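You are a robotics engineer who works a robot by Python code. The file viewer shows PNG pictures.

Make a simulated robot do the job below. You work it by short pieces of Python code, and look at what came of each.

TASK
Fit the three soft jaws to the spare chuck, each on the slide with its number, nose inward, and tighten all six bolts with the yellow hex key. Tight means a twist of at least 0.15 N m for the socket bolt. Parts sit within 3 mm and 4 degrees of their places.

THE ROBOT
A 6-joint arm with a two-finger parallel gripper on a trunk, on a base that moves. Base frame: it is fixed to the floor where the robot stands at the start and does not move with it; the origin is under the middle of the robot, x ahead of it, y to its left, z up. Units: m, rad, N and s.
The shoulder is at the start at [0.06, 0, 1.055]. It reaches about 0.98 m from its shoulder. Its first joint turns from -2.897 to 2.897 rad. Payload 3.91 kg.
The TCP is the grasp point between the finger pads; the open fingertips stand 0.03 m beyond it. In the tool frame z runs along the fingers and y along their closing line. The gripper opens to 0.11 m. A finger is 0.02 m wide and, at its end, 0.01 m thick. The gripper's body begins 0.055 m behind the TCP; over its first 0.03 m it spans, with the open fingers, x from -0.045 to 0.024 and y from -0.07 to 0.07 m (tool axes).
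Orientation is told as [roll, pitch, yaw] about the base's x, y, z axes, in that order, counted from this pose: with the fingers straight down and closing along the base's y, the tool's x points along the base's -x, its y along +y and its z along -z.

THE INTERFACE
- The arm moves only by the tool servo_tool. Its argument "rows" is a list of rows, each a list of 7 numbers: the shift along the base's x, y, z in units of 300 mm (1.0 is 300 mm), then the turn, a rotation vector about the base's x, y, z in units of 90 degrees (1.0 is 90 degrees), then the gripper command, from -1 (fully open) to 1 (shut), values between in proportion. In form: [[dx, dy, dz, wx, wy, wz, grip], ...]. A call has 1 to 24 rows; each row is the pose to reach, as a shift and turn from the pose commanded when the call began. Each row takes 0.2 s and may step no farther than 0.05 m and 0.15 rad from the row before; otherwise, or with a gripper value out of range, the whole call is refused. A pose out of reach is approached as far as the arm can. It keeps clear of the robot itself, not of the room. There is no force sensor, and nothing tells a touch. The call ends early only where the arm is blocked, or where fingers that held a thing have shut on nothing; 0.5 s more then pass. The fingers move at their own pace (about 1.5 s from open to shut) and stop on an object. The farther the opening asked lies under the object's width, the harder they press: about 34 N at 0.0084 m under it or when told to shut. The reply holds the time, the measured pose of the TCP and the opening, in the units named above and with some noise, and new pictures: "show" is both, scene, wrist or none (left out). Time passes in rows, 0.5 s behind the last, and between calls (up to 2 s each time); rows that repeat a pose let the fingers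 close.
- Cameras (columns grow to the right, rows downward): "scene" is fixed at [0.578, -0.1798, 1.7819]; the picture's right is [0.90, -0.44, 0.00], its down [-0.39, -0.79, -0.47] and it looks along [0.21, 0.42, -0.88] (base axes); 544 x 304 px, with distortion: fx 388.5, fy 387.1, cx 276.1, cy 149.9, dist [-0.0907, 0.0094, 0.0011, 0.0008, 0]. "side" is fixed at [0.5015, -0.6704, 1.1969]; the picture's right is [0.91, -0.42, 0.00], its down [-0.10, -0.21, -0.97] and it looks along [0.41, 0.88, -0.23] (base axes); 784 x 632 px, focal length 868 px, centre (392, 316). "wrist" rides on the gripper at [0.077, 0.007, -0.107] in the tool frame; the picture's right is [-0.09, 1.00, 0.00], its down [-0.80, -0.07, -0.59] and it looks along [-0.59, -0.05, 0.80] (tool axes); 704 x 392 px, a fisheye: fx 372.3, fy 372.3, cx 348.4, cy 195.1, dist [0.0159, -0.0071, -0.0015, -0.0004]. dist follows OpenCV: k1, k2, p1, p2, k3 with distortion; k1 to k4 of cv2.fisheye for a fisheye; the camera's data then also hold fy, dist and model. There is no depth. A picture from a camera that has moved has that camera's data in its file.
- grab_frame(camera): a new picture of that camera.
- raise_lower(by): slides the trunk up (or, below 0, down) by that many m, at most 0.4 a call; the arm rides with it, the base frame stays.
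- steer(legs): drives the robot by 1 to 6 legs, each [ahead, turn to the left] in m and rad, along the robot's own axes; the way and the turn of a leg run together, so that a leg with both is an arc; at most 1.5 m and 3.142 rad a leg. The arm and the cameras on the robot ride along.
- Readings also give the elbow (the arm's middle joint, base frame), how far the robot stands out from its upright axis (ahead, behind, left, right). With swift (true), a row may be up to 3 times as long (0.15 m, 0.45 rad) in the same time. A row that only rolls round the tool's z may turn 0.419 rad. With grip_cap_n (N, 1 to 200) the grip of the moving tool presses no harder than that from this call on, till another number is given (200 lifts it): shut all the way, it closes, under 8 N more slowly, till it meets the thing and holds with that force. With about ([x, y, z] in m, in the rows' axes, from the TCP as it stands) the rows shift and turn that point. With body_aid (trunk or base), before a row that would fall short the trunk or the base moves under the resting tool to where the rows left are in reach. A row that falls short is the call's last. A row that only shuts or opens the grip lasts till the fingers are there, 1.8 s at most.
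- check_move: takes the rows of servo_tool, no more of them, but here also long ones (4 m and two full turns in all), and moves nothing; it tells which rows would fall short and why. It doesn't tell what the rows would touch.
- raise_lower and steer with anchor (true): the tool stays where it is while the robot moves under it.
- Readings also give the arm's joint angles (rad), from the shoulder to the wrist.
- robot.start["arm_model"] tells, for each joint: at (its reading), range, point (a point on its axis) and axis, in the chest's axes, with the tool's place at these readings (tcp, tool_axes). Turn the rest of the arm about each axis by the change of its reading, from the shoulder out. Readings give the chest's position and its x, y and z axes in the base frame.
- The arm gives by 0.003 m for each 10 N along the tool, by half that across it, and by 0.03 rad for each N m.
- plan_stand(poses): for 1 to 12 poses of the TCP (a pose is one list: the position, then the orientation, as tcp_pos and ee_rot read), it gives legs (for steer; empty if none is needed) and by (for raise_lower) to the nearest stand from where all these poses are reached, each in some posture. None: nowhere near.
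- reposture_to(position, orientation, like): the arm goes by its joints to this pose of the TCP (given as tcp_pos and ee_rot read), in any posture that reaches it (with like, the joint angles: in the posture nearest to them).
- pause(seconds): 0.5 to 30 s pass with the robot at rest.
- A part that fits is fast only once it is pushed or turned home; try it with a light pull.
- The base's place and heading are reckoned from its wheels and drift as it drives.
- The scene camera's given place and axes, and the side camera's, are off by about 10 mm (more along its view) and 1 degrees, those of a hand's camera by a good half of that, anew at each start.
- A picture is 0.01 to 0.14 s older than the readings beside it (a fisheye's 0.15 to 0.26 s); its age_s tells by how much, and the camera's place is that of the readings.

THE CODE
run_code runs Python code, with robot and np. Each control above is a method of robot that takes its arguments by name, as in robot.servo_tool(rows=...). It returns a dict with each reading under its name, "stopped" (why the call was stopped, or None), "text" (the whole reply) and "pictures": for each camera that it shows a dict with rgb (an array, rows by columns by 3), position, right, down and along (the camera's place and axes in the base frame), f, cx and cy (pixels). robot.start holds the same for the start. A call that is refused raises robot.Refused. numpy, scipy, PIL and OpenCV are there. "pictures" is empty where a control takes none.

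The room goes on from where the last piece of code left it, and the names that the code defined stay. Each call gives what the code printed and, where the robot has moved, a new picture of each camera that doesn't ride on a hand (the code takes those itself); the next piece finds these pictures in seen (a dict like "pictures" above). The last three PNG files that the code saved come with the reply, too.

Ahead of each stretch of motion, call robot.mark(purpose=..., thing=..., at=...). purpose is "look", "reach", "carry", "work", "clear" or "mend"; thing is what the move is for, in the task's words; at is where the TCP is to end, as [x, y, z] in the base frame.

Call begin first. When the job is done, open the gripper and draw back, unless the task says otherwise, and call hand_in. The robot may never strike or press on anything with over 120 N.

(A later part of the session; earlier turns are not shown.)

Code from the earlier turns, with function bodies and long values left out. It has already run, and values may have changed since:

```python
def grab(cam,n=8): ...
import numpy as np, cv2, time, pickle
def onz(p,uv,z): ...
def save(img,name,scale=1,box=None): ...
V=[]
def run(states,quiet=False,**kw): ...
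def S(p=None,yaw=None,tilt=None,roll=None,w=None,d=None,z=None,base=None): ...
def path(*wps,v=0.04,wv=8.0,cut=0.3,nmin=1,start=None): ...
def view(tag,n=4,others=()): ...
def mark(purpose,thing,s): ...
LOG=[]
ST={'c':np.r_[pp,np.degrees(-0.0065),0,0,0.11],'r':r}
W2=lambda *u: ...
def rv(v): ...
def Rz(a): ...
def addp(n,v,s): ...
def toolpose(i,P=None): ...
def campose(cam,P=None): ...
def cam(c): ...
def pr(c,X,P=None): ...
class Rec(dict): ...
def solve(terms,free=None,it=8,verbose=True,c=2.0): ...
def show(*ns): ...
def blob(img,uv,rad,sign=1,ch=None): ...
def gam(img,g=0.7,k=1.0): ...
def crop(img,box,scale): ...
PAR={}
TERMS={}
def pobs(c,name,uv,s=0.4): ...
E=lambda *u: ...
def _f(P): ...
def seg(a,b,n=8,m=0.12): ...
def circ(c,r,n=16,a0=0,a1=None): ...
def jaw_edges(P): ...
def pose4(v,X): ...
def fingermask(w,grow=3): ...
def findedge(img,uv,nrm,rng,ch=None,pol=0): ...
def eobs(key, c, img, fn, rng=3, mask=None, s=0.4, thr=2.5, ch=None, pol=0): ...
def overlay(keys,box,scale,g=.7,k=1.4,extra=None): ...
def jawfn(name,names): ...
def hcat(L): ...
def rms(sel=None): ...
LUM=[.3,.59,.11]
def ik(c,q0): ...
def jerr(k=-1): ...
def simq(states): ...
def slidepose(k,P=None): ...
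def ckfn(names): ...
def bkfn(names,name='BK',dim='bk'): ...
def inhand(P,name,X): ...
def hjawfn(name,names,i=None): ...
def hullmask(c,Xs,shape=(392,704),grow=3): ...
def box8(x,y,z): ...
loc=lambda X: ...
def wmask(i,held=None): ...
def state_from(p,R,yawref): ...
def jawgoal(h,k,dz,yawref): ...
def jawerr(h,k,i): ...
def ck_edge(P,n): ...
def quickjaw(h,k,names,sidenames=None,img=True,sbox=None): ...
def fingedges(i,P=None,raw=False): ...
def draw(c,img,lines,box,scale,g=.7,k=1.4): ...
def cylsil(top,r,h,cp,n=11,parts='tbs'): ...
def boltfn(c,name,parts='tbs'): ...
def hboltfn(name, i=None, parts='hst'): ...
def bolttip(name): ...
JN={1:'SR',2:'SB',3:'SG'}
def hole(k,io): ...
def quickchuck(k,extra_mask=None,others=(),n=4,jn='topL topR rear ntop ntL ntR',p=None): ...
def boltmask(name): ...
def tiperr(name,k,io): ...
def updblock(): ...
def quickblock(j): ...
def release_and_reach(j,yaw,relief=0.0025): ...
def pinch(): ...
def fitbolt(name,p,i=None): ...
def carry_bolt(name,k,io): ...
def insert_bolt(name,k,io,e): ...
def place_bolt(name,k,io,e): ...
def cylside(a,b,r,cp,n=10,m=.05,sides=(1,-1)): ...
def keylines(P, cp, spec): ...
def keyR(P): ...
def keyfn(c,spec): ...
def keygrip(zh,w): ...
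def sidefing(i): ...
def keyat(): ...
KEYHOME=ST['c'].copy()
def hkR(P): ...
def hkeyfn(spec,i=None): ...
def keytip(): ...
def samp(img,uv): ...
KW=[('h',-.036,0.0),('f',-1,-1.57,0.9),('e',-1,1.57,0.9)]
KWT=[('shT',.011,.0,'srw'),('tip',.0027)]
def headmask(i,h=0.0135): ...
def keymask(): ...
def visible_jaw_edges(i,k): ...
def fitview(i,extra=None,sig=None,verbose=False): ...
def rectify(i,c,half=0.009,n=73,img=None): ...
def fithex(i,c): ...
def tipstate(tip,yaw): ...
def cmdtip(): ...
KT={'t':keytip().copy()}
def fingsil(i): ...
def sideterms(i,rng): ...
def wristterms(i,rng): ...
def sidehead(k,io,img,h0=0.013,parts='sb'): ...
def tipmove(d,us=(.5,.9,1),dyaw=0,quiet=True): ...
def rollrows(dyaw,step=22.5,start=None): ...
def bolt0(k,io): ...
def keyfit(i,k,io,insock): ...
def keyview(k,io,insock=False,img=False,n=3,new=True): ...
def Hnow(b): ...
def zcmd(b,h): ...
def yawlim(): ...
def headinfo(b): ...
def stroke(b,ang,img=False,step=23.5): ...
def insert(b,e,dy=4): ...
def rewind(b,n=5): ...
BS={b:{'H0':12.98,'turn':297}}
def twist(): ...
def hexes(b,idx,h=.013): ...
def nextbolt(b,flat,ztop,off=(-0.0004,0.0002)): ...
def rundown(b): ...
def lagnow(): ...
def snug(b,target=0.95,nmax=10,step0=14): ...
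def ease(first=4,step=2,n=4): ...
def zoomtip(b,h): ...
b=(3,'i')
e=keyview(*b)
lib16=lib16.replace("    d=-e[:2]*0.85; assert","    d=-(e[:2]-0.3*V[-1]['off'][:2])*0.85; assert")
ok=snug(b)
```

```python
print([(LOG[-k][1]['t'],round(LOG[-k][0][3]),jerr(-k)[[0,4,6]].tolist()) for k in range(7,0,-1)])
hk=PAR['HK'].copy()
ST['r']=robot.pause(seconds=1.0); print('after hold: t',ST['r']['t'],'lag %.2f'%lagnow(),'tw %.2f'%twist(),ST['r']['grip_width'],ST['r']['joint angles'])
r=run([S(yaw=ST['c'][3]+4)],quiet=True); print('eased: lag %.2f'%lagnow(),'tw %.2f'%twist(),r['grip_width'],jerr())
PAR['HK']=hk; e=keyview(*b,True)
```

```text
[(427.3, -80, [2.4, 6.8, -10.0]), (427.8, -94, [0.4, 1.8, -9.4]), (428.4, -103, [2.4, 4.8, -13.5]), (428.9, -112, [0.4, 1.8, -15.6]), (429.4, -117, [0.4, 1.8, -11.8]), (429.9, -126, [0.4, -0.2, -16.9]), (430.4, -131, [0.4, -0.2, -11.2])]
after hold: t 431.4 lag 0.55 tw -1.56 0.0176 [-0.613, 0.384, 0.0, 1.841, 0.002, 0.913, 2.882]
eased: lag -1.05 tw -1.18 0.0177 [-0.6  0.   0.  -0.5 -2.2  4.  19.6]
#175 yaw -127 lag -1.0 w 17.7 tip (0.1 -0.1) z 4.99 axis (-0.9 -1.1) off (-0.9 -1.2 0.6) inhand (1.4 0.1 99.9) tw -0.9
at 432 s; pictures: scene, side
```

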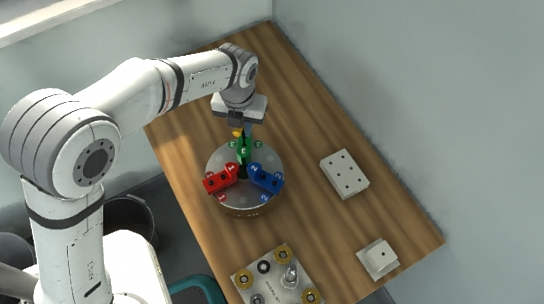

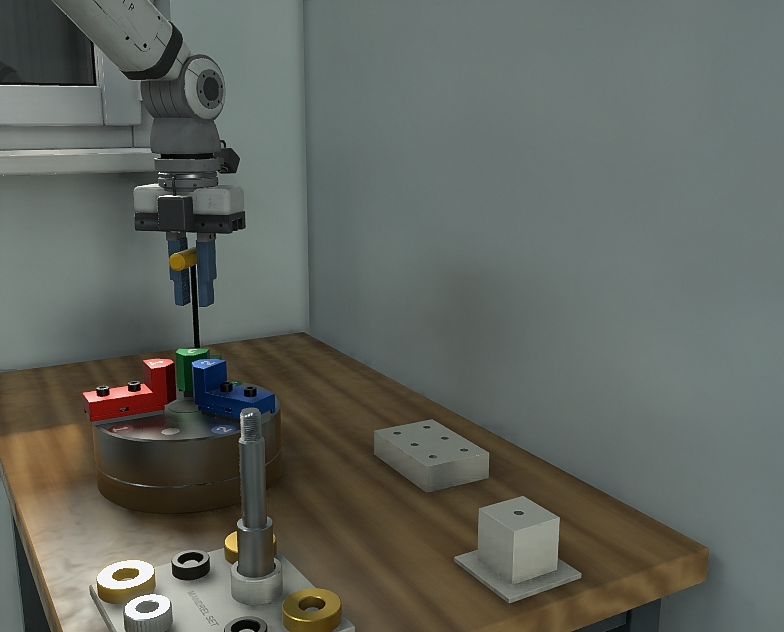

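```python
hs=PAR['KS'][:3].copy()
uv=blob(V[65]['rgb'],pr(65,hs)[0],8); hs2=onz(cam(65),uv,hs[2]); print(hs,hs2); hs=hs2
mark('carry','yellow hex key',KEYHOME)
r=run([S(d=[0,0,0.004]),S(d=[0,0,0.011]),S(d=[0,0,0.024],yaw=ST['c'][3]+6),S(d=[0,0,0.036],yaw=ST['c'][3]+13),S(d=[0,0,0.039],yaw=ST['c'][3]+15)],quiet=True)
e=keyview(*b); iv=len(V)-1
KT['t']=keytip().copy(); g=tipstate(hs+[0,-0.0003,0.008],95.5)
st=path(S(base=g,p=[0.885,-0.06,1.05],yaw=75),g,wv=12.5,cut=0.45); print(len(st),np.array(st)[::3,:4].round(3).tolist())
r=run(st,swift=True)
p=view('key back',4,others=('side',)); i=len(V)-1
def standfit():
    i=len(V)-1; p=V[i]; addp('v%d'%i,np.zeros(6),[.001]*3+[.0012]*3); addp('HK',PAR['HK'].copy(),[.0001,.00003,.00015,.01,.006,.02])
    for rng in(4,2):
        ks=sideterms(i,min(rng,3))
        eobs(('h',i,0),'tool',p['rgb'],hkeyfn(KW),rng+2,thr=1.5,s=1.0); eobs(('h',i,1),'tool',p['rgb'],hkeyfn(KWT[:1]),rng,ch=LUM,s=.8)
        eobs(('h',i,2),i,p['rgb'],lambda P:bkfn('t2 t3 t1','KP','kp')(P)+bkfn('t2','KS','ks')(P),rng,wmask(i)|keymask(),ch=LUM,s=.5,thr=1.5)
        ks+=[q for q in [('h',i,j) for j in range(3)] if q in TERMS]
        solve([TERMS.pop(q) for q in ks],free=['v%d'%i,'fo%d'%i,'sr_%d'%i,'HK'],verbose=False,it=5)
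    pt,Rt=toolpose(i); e=pt+Rt@keytip()-hs; p['off']=pt+Rt@np.array([0,0,0.1])-(ST['c'][:3]-[0,0,0.1]); print('tip-hole',(e*1e3).round(2),'off',(p['off']*1e3).round(1),'inhand',keytip()*1e3)
    L=[x@Rt.T+pt for x in hkeyfn(KWT)(PAR)]+[circ(hs,.0042,24,0,2*np.pi)]
    return e,hcat([draw(i,p['rgb'],L,(320,55,380,115),6),draw('side',p['side']['rgb'],hkeyfn([('shT',.03,0,'srs2')],i)(PAR)+L[-1:],(490,470,550,530),6)])
e,I=standfit()
save(gam(V[iv]['rgb'],.75,1.3),'b.png',2.5,(150,0,560,280)); save(I,'a.png')
```

```text
[ 0.9006 -0.0907  0.8544] [ 0.9006 -0.0913  0.8544]
#176 yaw -112 lag -0.2 w 17.7 tip (0.7 1.5) z 41.77 axis (0.4 0.4) off (0.4 0.3 -1.9) inhand (1.1 -0.1 99.7) tw -0.7
21 [[0.715, 0.278, 1.05, -107.205], [0.747, 0.216, 1.05, -73.642], [0.78, 0.149, 1.05, -37.681], [0.814, 0.082, 1.05, -1.72], [0.847, 0.016, 1.046, 34.242], [0.88, -0.05, 1.032, 70.203], [0.899, -0.088, 0.971, 93.5]]
t 437.7 cmd [ 0.9003 -0.0905  0.962 ] [95.5  0.   0. ] | meas-cmd [ 0.6  0.2 -1.7] [-0.  2. -3.] | fk-cmd [-0.6 -0.3 -0.9] [ 0.  2. -3.] | w 0.0177 q7 -1.813 trunk 0.13 
view 177 key back
tip-hole [-0.78 -1.03  7.93] off [-0.7 -0.5 -0.2] inhand [ 1.3339 -0.0216 99.5513]
at 438 s; pictures: scene, side, b.png, a.png
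```

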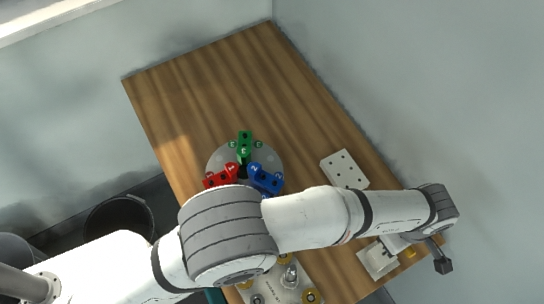

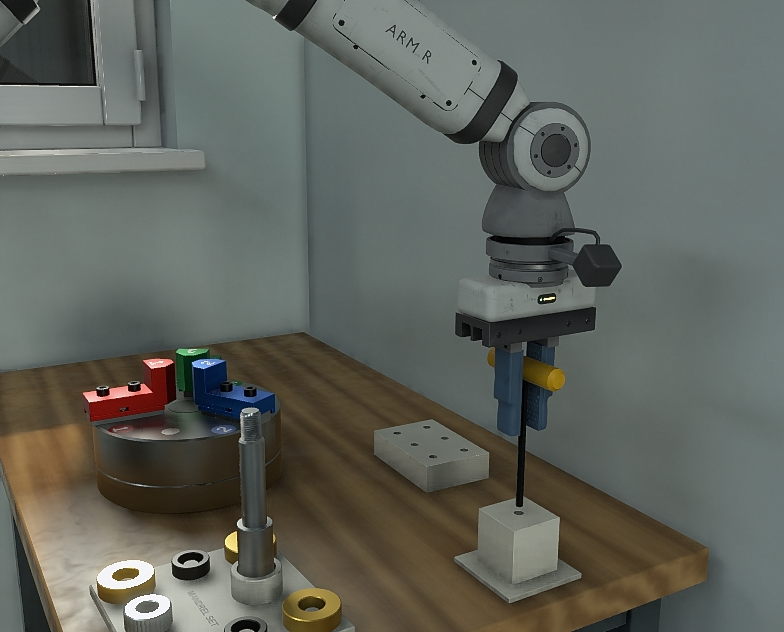

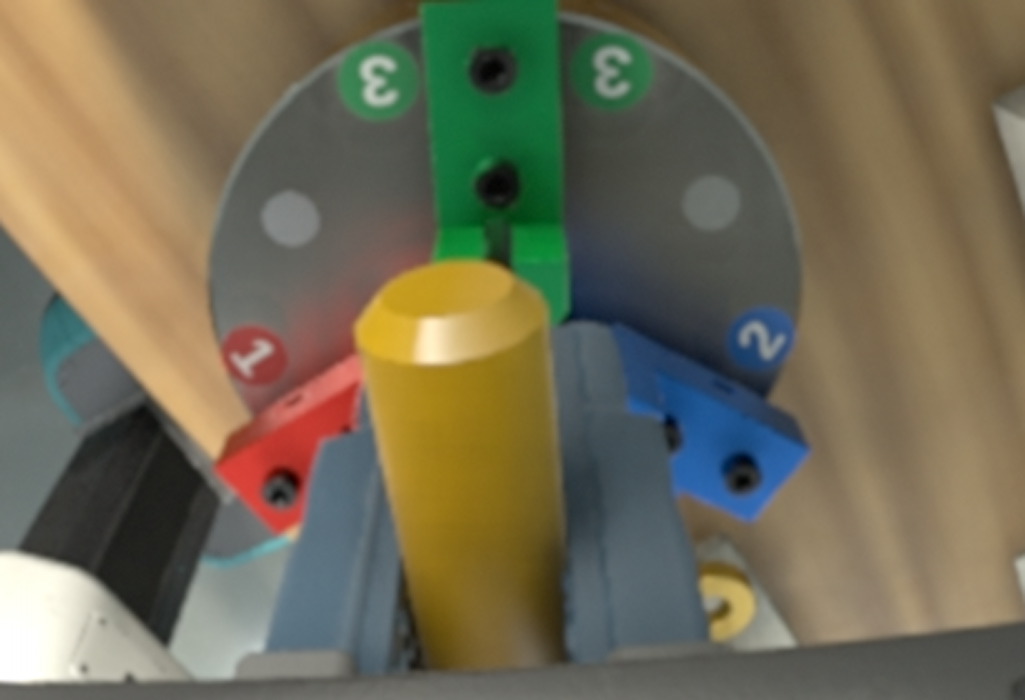

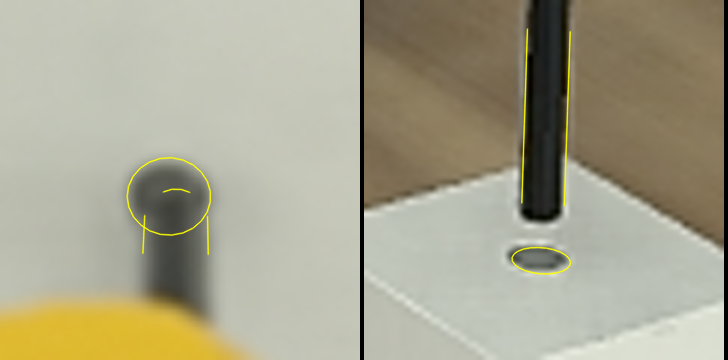

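```python
r=run([S(d=[0.00055*u,0.0011*u,-z]) for u,z in((.7,.002),(1,.0045),(1,.0065),(1,.0085),(1,.0105),(1,.0115))])
p=view('key back',4,others=('side',)); e,I=standfit()
if e[2]<-0.002:
    r=run(path(S(d=[-e[0]*.5,0.0002,0],z=0.9062),v=0.014)); p=view('key back',4,others=('side',))
save(I,'a.png')
```

```text
t 439.1 cmd [ 0.9009 -0.0894  0.9505] [95.5  0.   0. ] | meas-cmd [-0.8  0.4 -0.5] [-1.  2. -4.] | fk-cmd [-1.1  0.4 -0.2] [ 1.  4. -3.] | w 0.0177 q7 -1.810 trunk 0.13 
view 178 key back
tip-hole [-0.86 -0.19 -2.61] off [-0.8 -0.6  0.7] inhand [ 1.4396  0.5175 99.5024]
t 440.8 cmd [ 0.9013 -0.0892  0.9062] [95.5  0.   0. ] | meas-cmd [-0.8 -0.6 -0.6] [-1.  2. -4.] | fk-cmd [-0.5 -0.6 -0.1] [ 0.  1. -4.] | w 0.0177 q7 -1.810 trunk 0.13 
view 179 key back
at 441 s; pictures: scene, side, a.png
```

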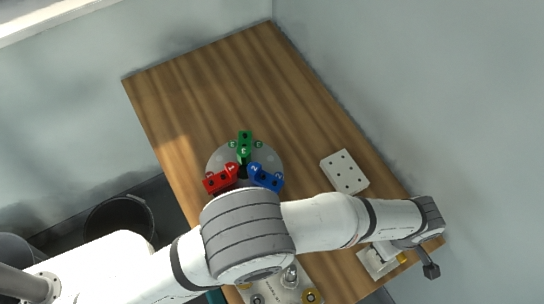

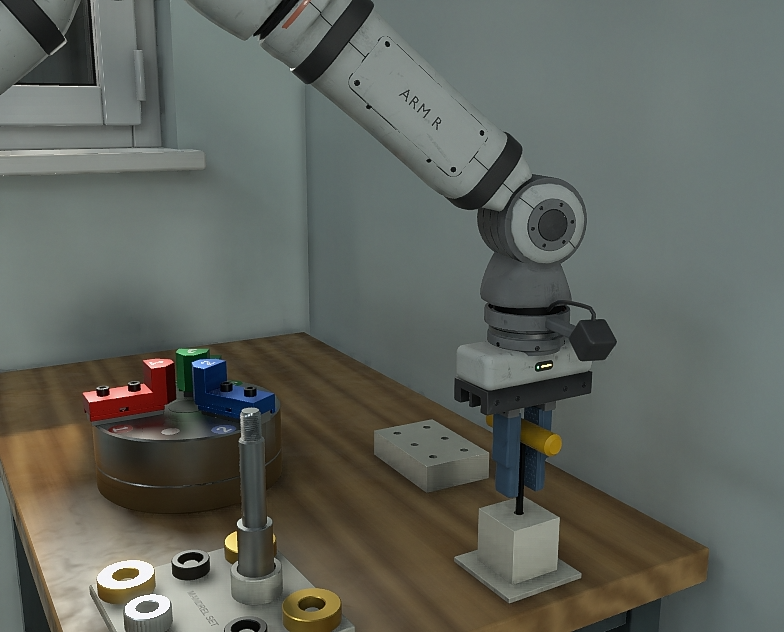

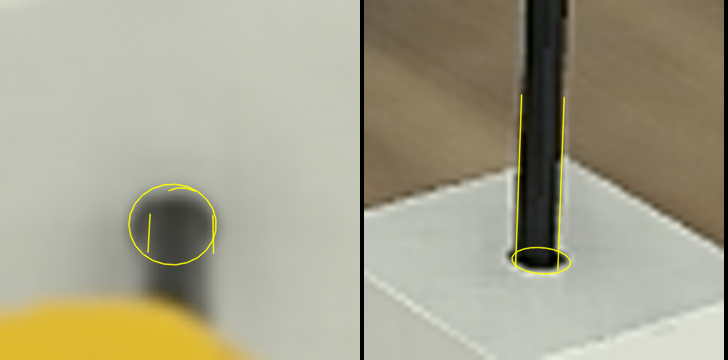

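```python
g=S(p=[0.80,-0.115,1.11],w=0.11); mark('clear','yellow hex key',g)
s1=S(w=0.055)
r=run([s1]+path(S(z=1.07,w=0.07),g,start=s1,cut=0.42))
F={c:grab(c,6) for c in('side','scene')}
for k in(1,2):
    for io in'io': print(k,io,'head',sidehead(k,io,F['side']['rgb'],.008))
for k,names in((1,'rvL rvR svL svR ntR nvR botR topR'),(2,'topL rear rvR nvL ntL svL ntop'),(3,'ntop tip nvR')):
    addp('T',PAR[JN[k]].copy(),[.0005,.0005,.003,.01])
    eobs(('q',1),'side',F['side']['rgb'],jawfn('T',names),3,s=.5); solve([TERMS.pop(('q',1))],free=['T'],verbose=False)
    sp=slidepose(k); print('jaw',k,((PAR['T']-sp)[:3]@Rz(sp[3])*1e3).round(1),'deg %.2f'%np.degrees((PAR['T']-sp)[3]))
save(hcat([crop(gam(F['side']['rgb'],.7,1.3),(70,335,295,450),4),crop(gam(F['scene']['rgb'],.7,1.2),(195,122,295,222),4.6)]),'a.png')
```

```text
t 444.1 cmd [ 0.8   -0.115  1.11 ] [95.5  0.   0. ] | meas-cmd [-0.3 -0.2 -1.2] [ 1.  2. -4.] | fk-cmd [-0.7 -1.5 -2. ] [ 2.  3. -4.] | w 0.1093 q7 -1.892 trunk 0.13 
1 i head [ 0.26 -0.01  8.1 ]
1 o head [ 0.33 -0.01  8.15]
2 i head [-0.27  0.02  8.08]
2 o head [-0.27  0.02  8.19]
jaw 1 [ 0.2  0.1 15.7] deg -0.51
jaw 2 [ 0.1  0.2 16. ] deg 0.22
jaw 3 [ 0.2 -0.8 15.7] deg -0.81
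at 444 s; pictures: scene, side, a.png
```

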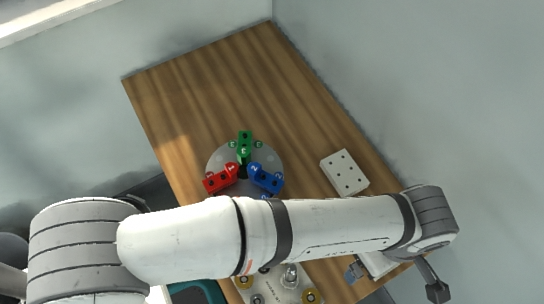

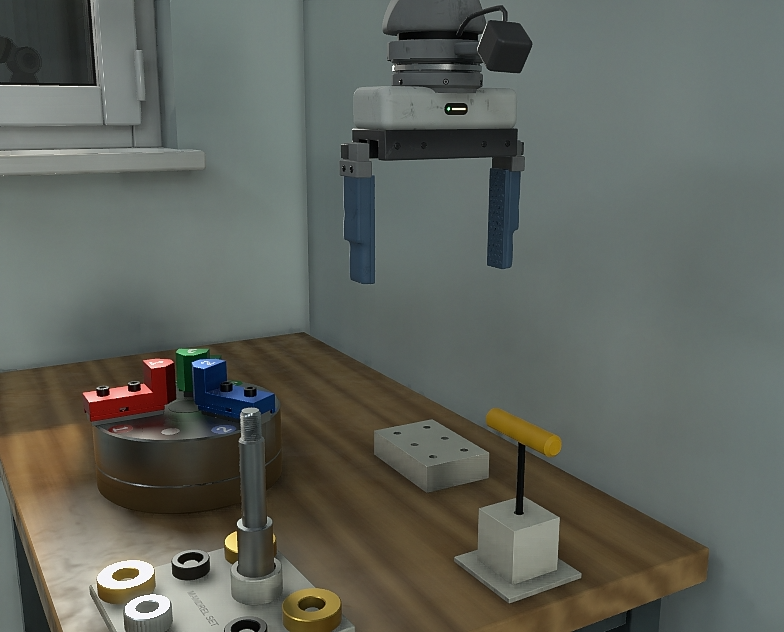

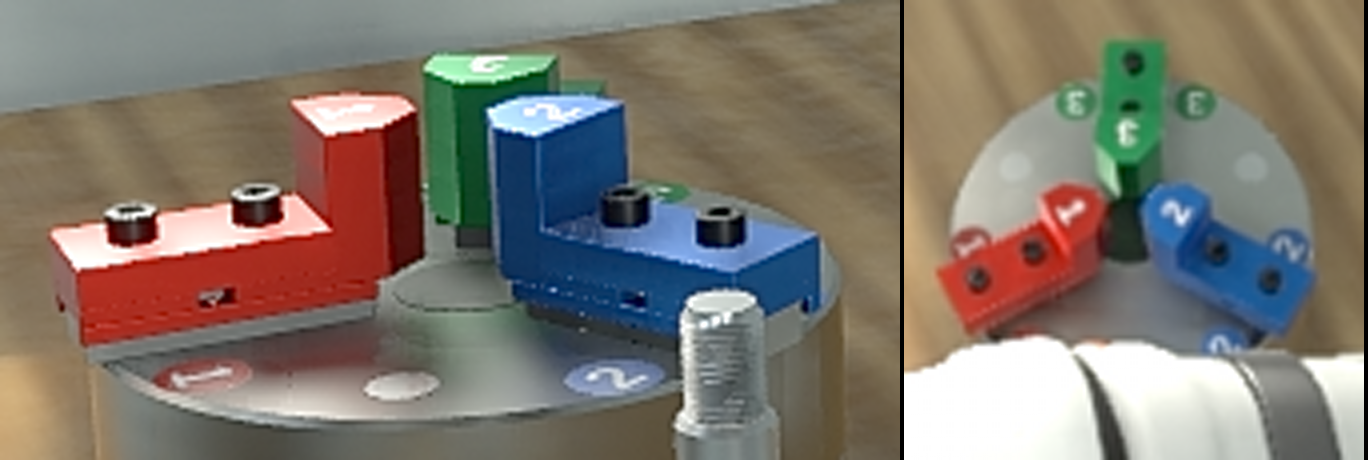

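Request:
hand_in()

```text
Handed in.
```

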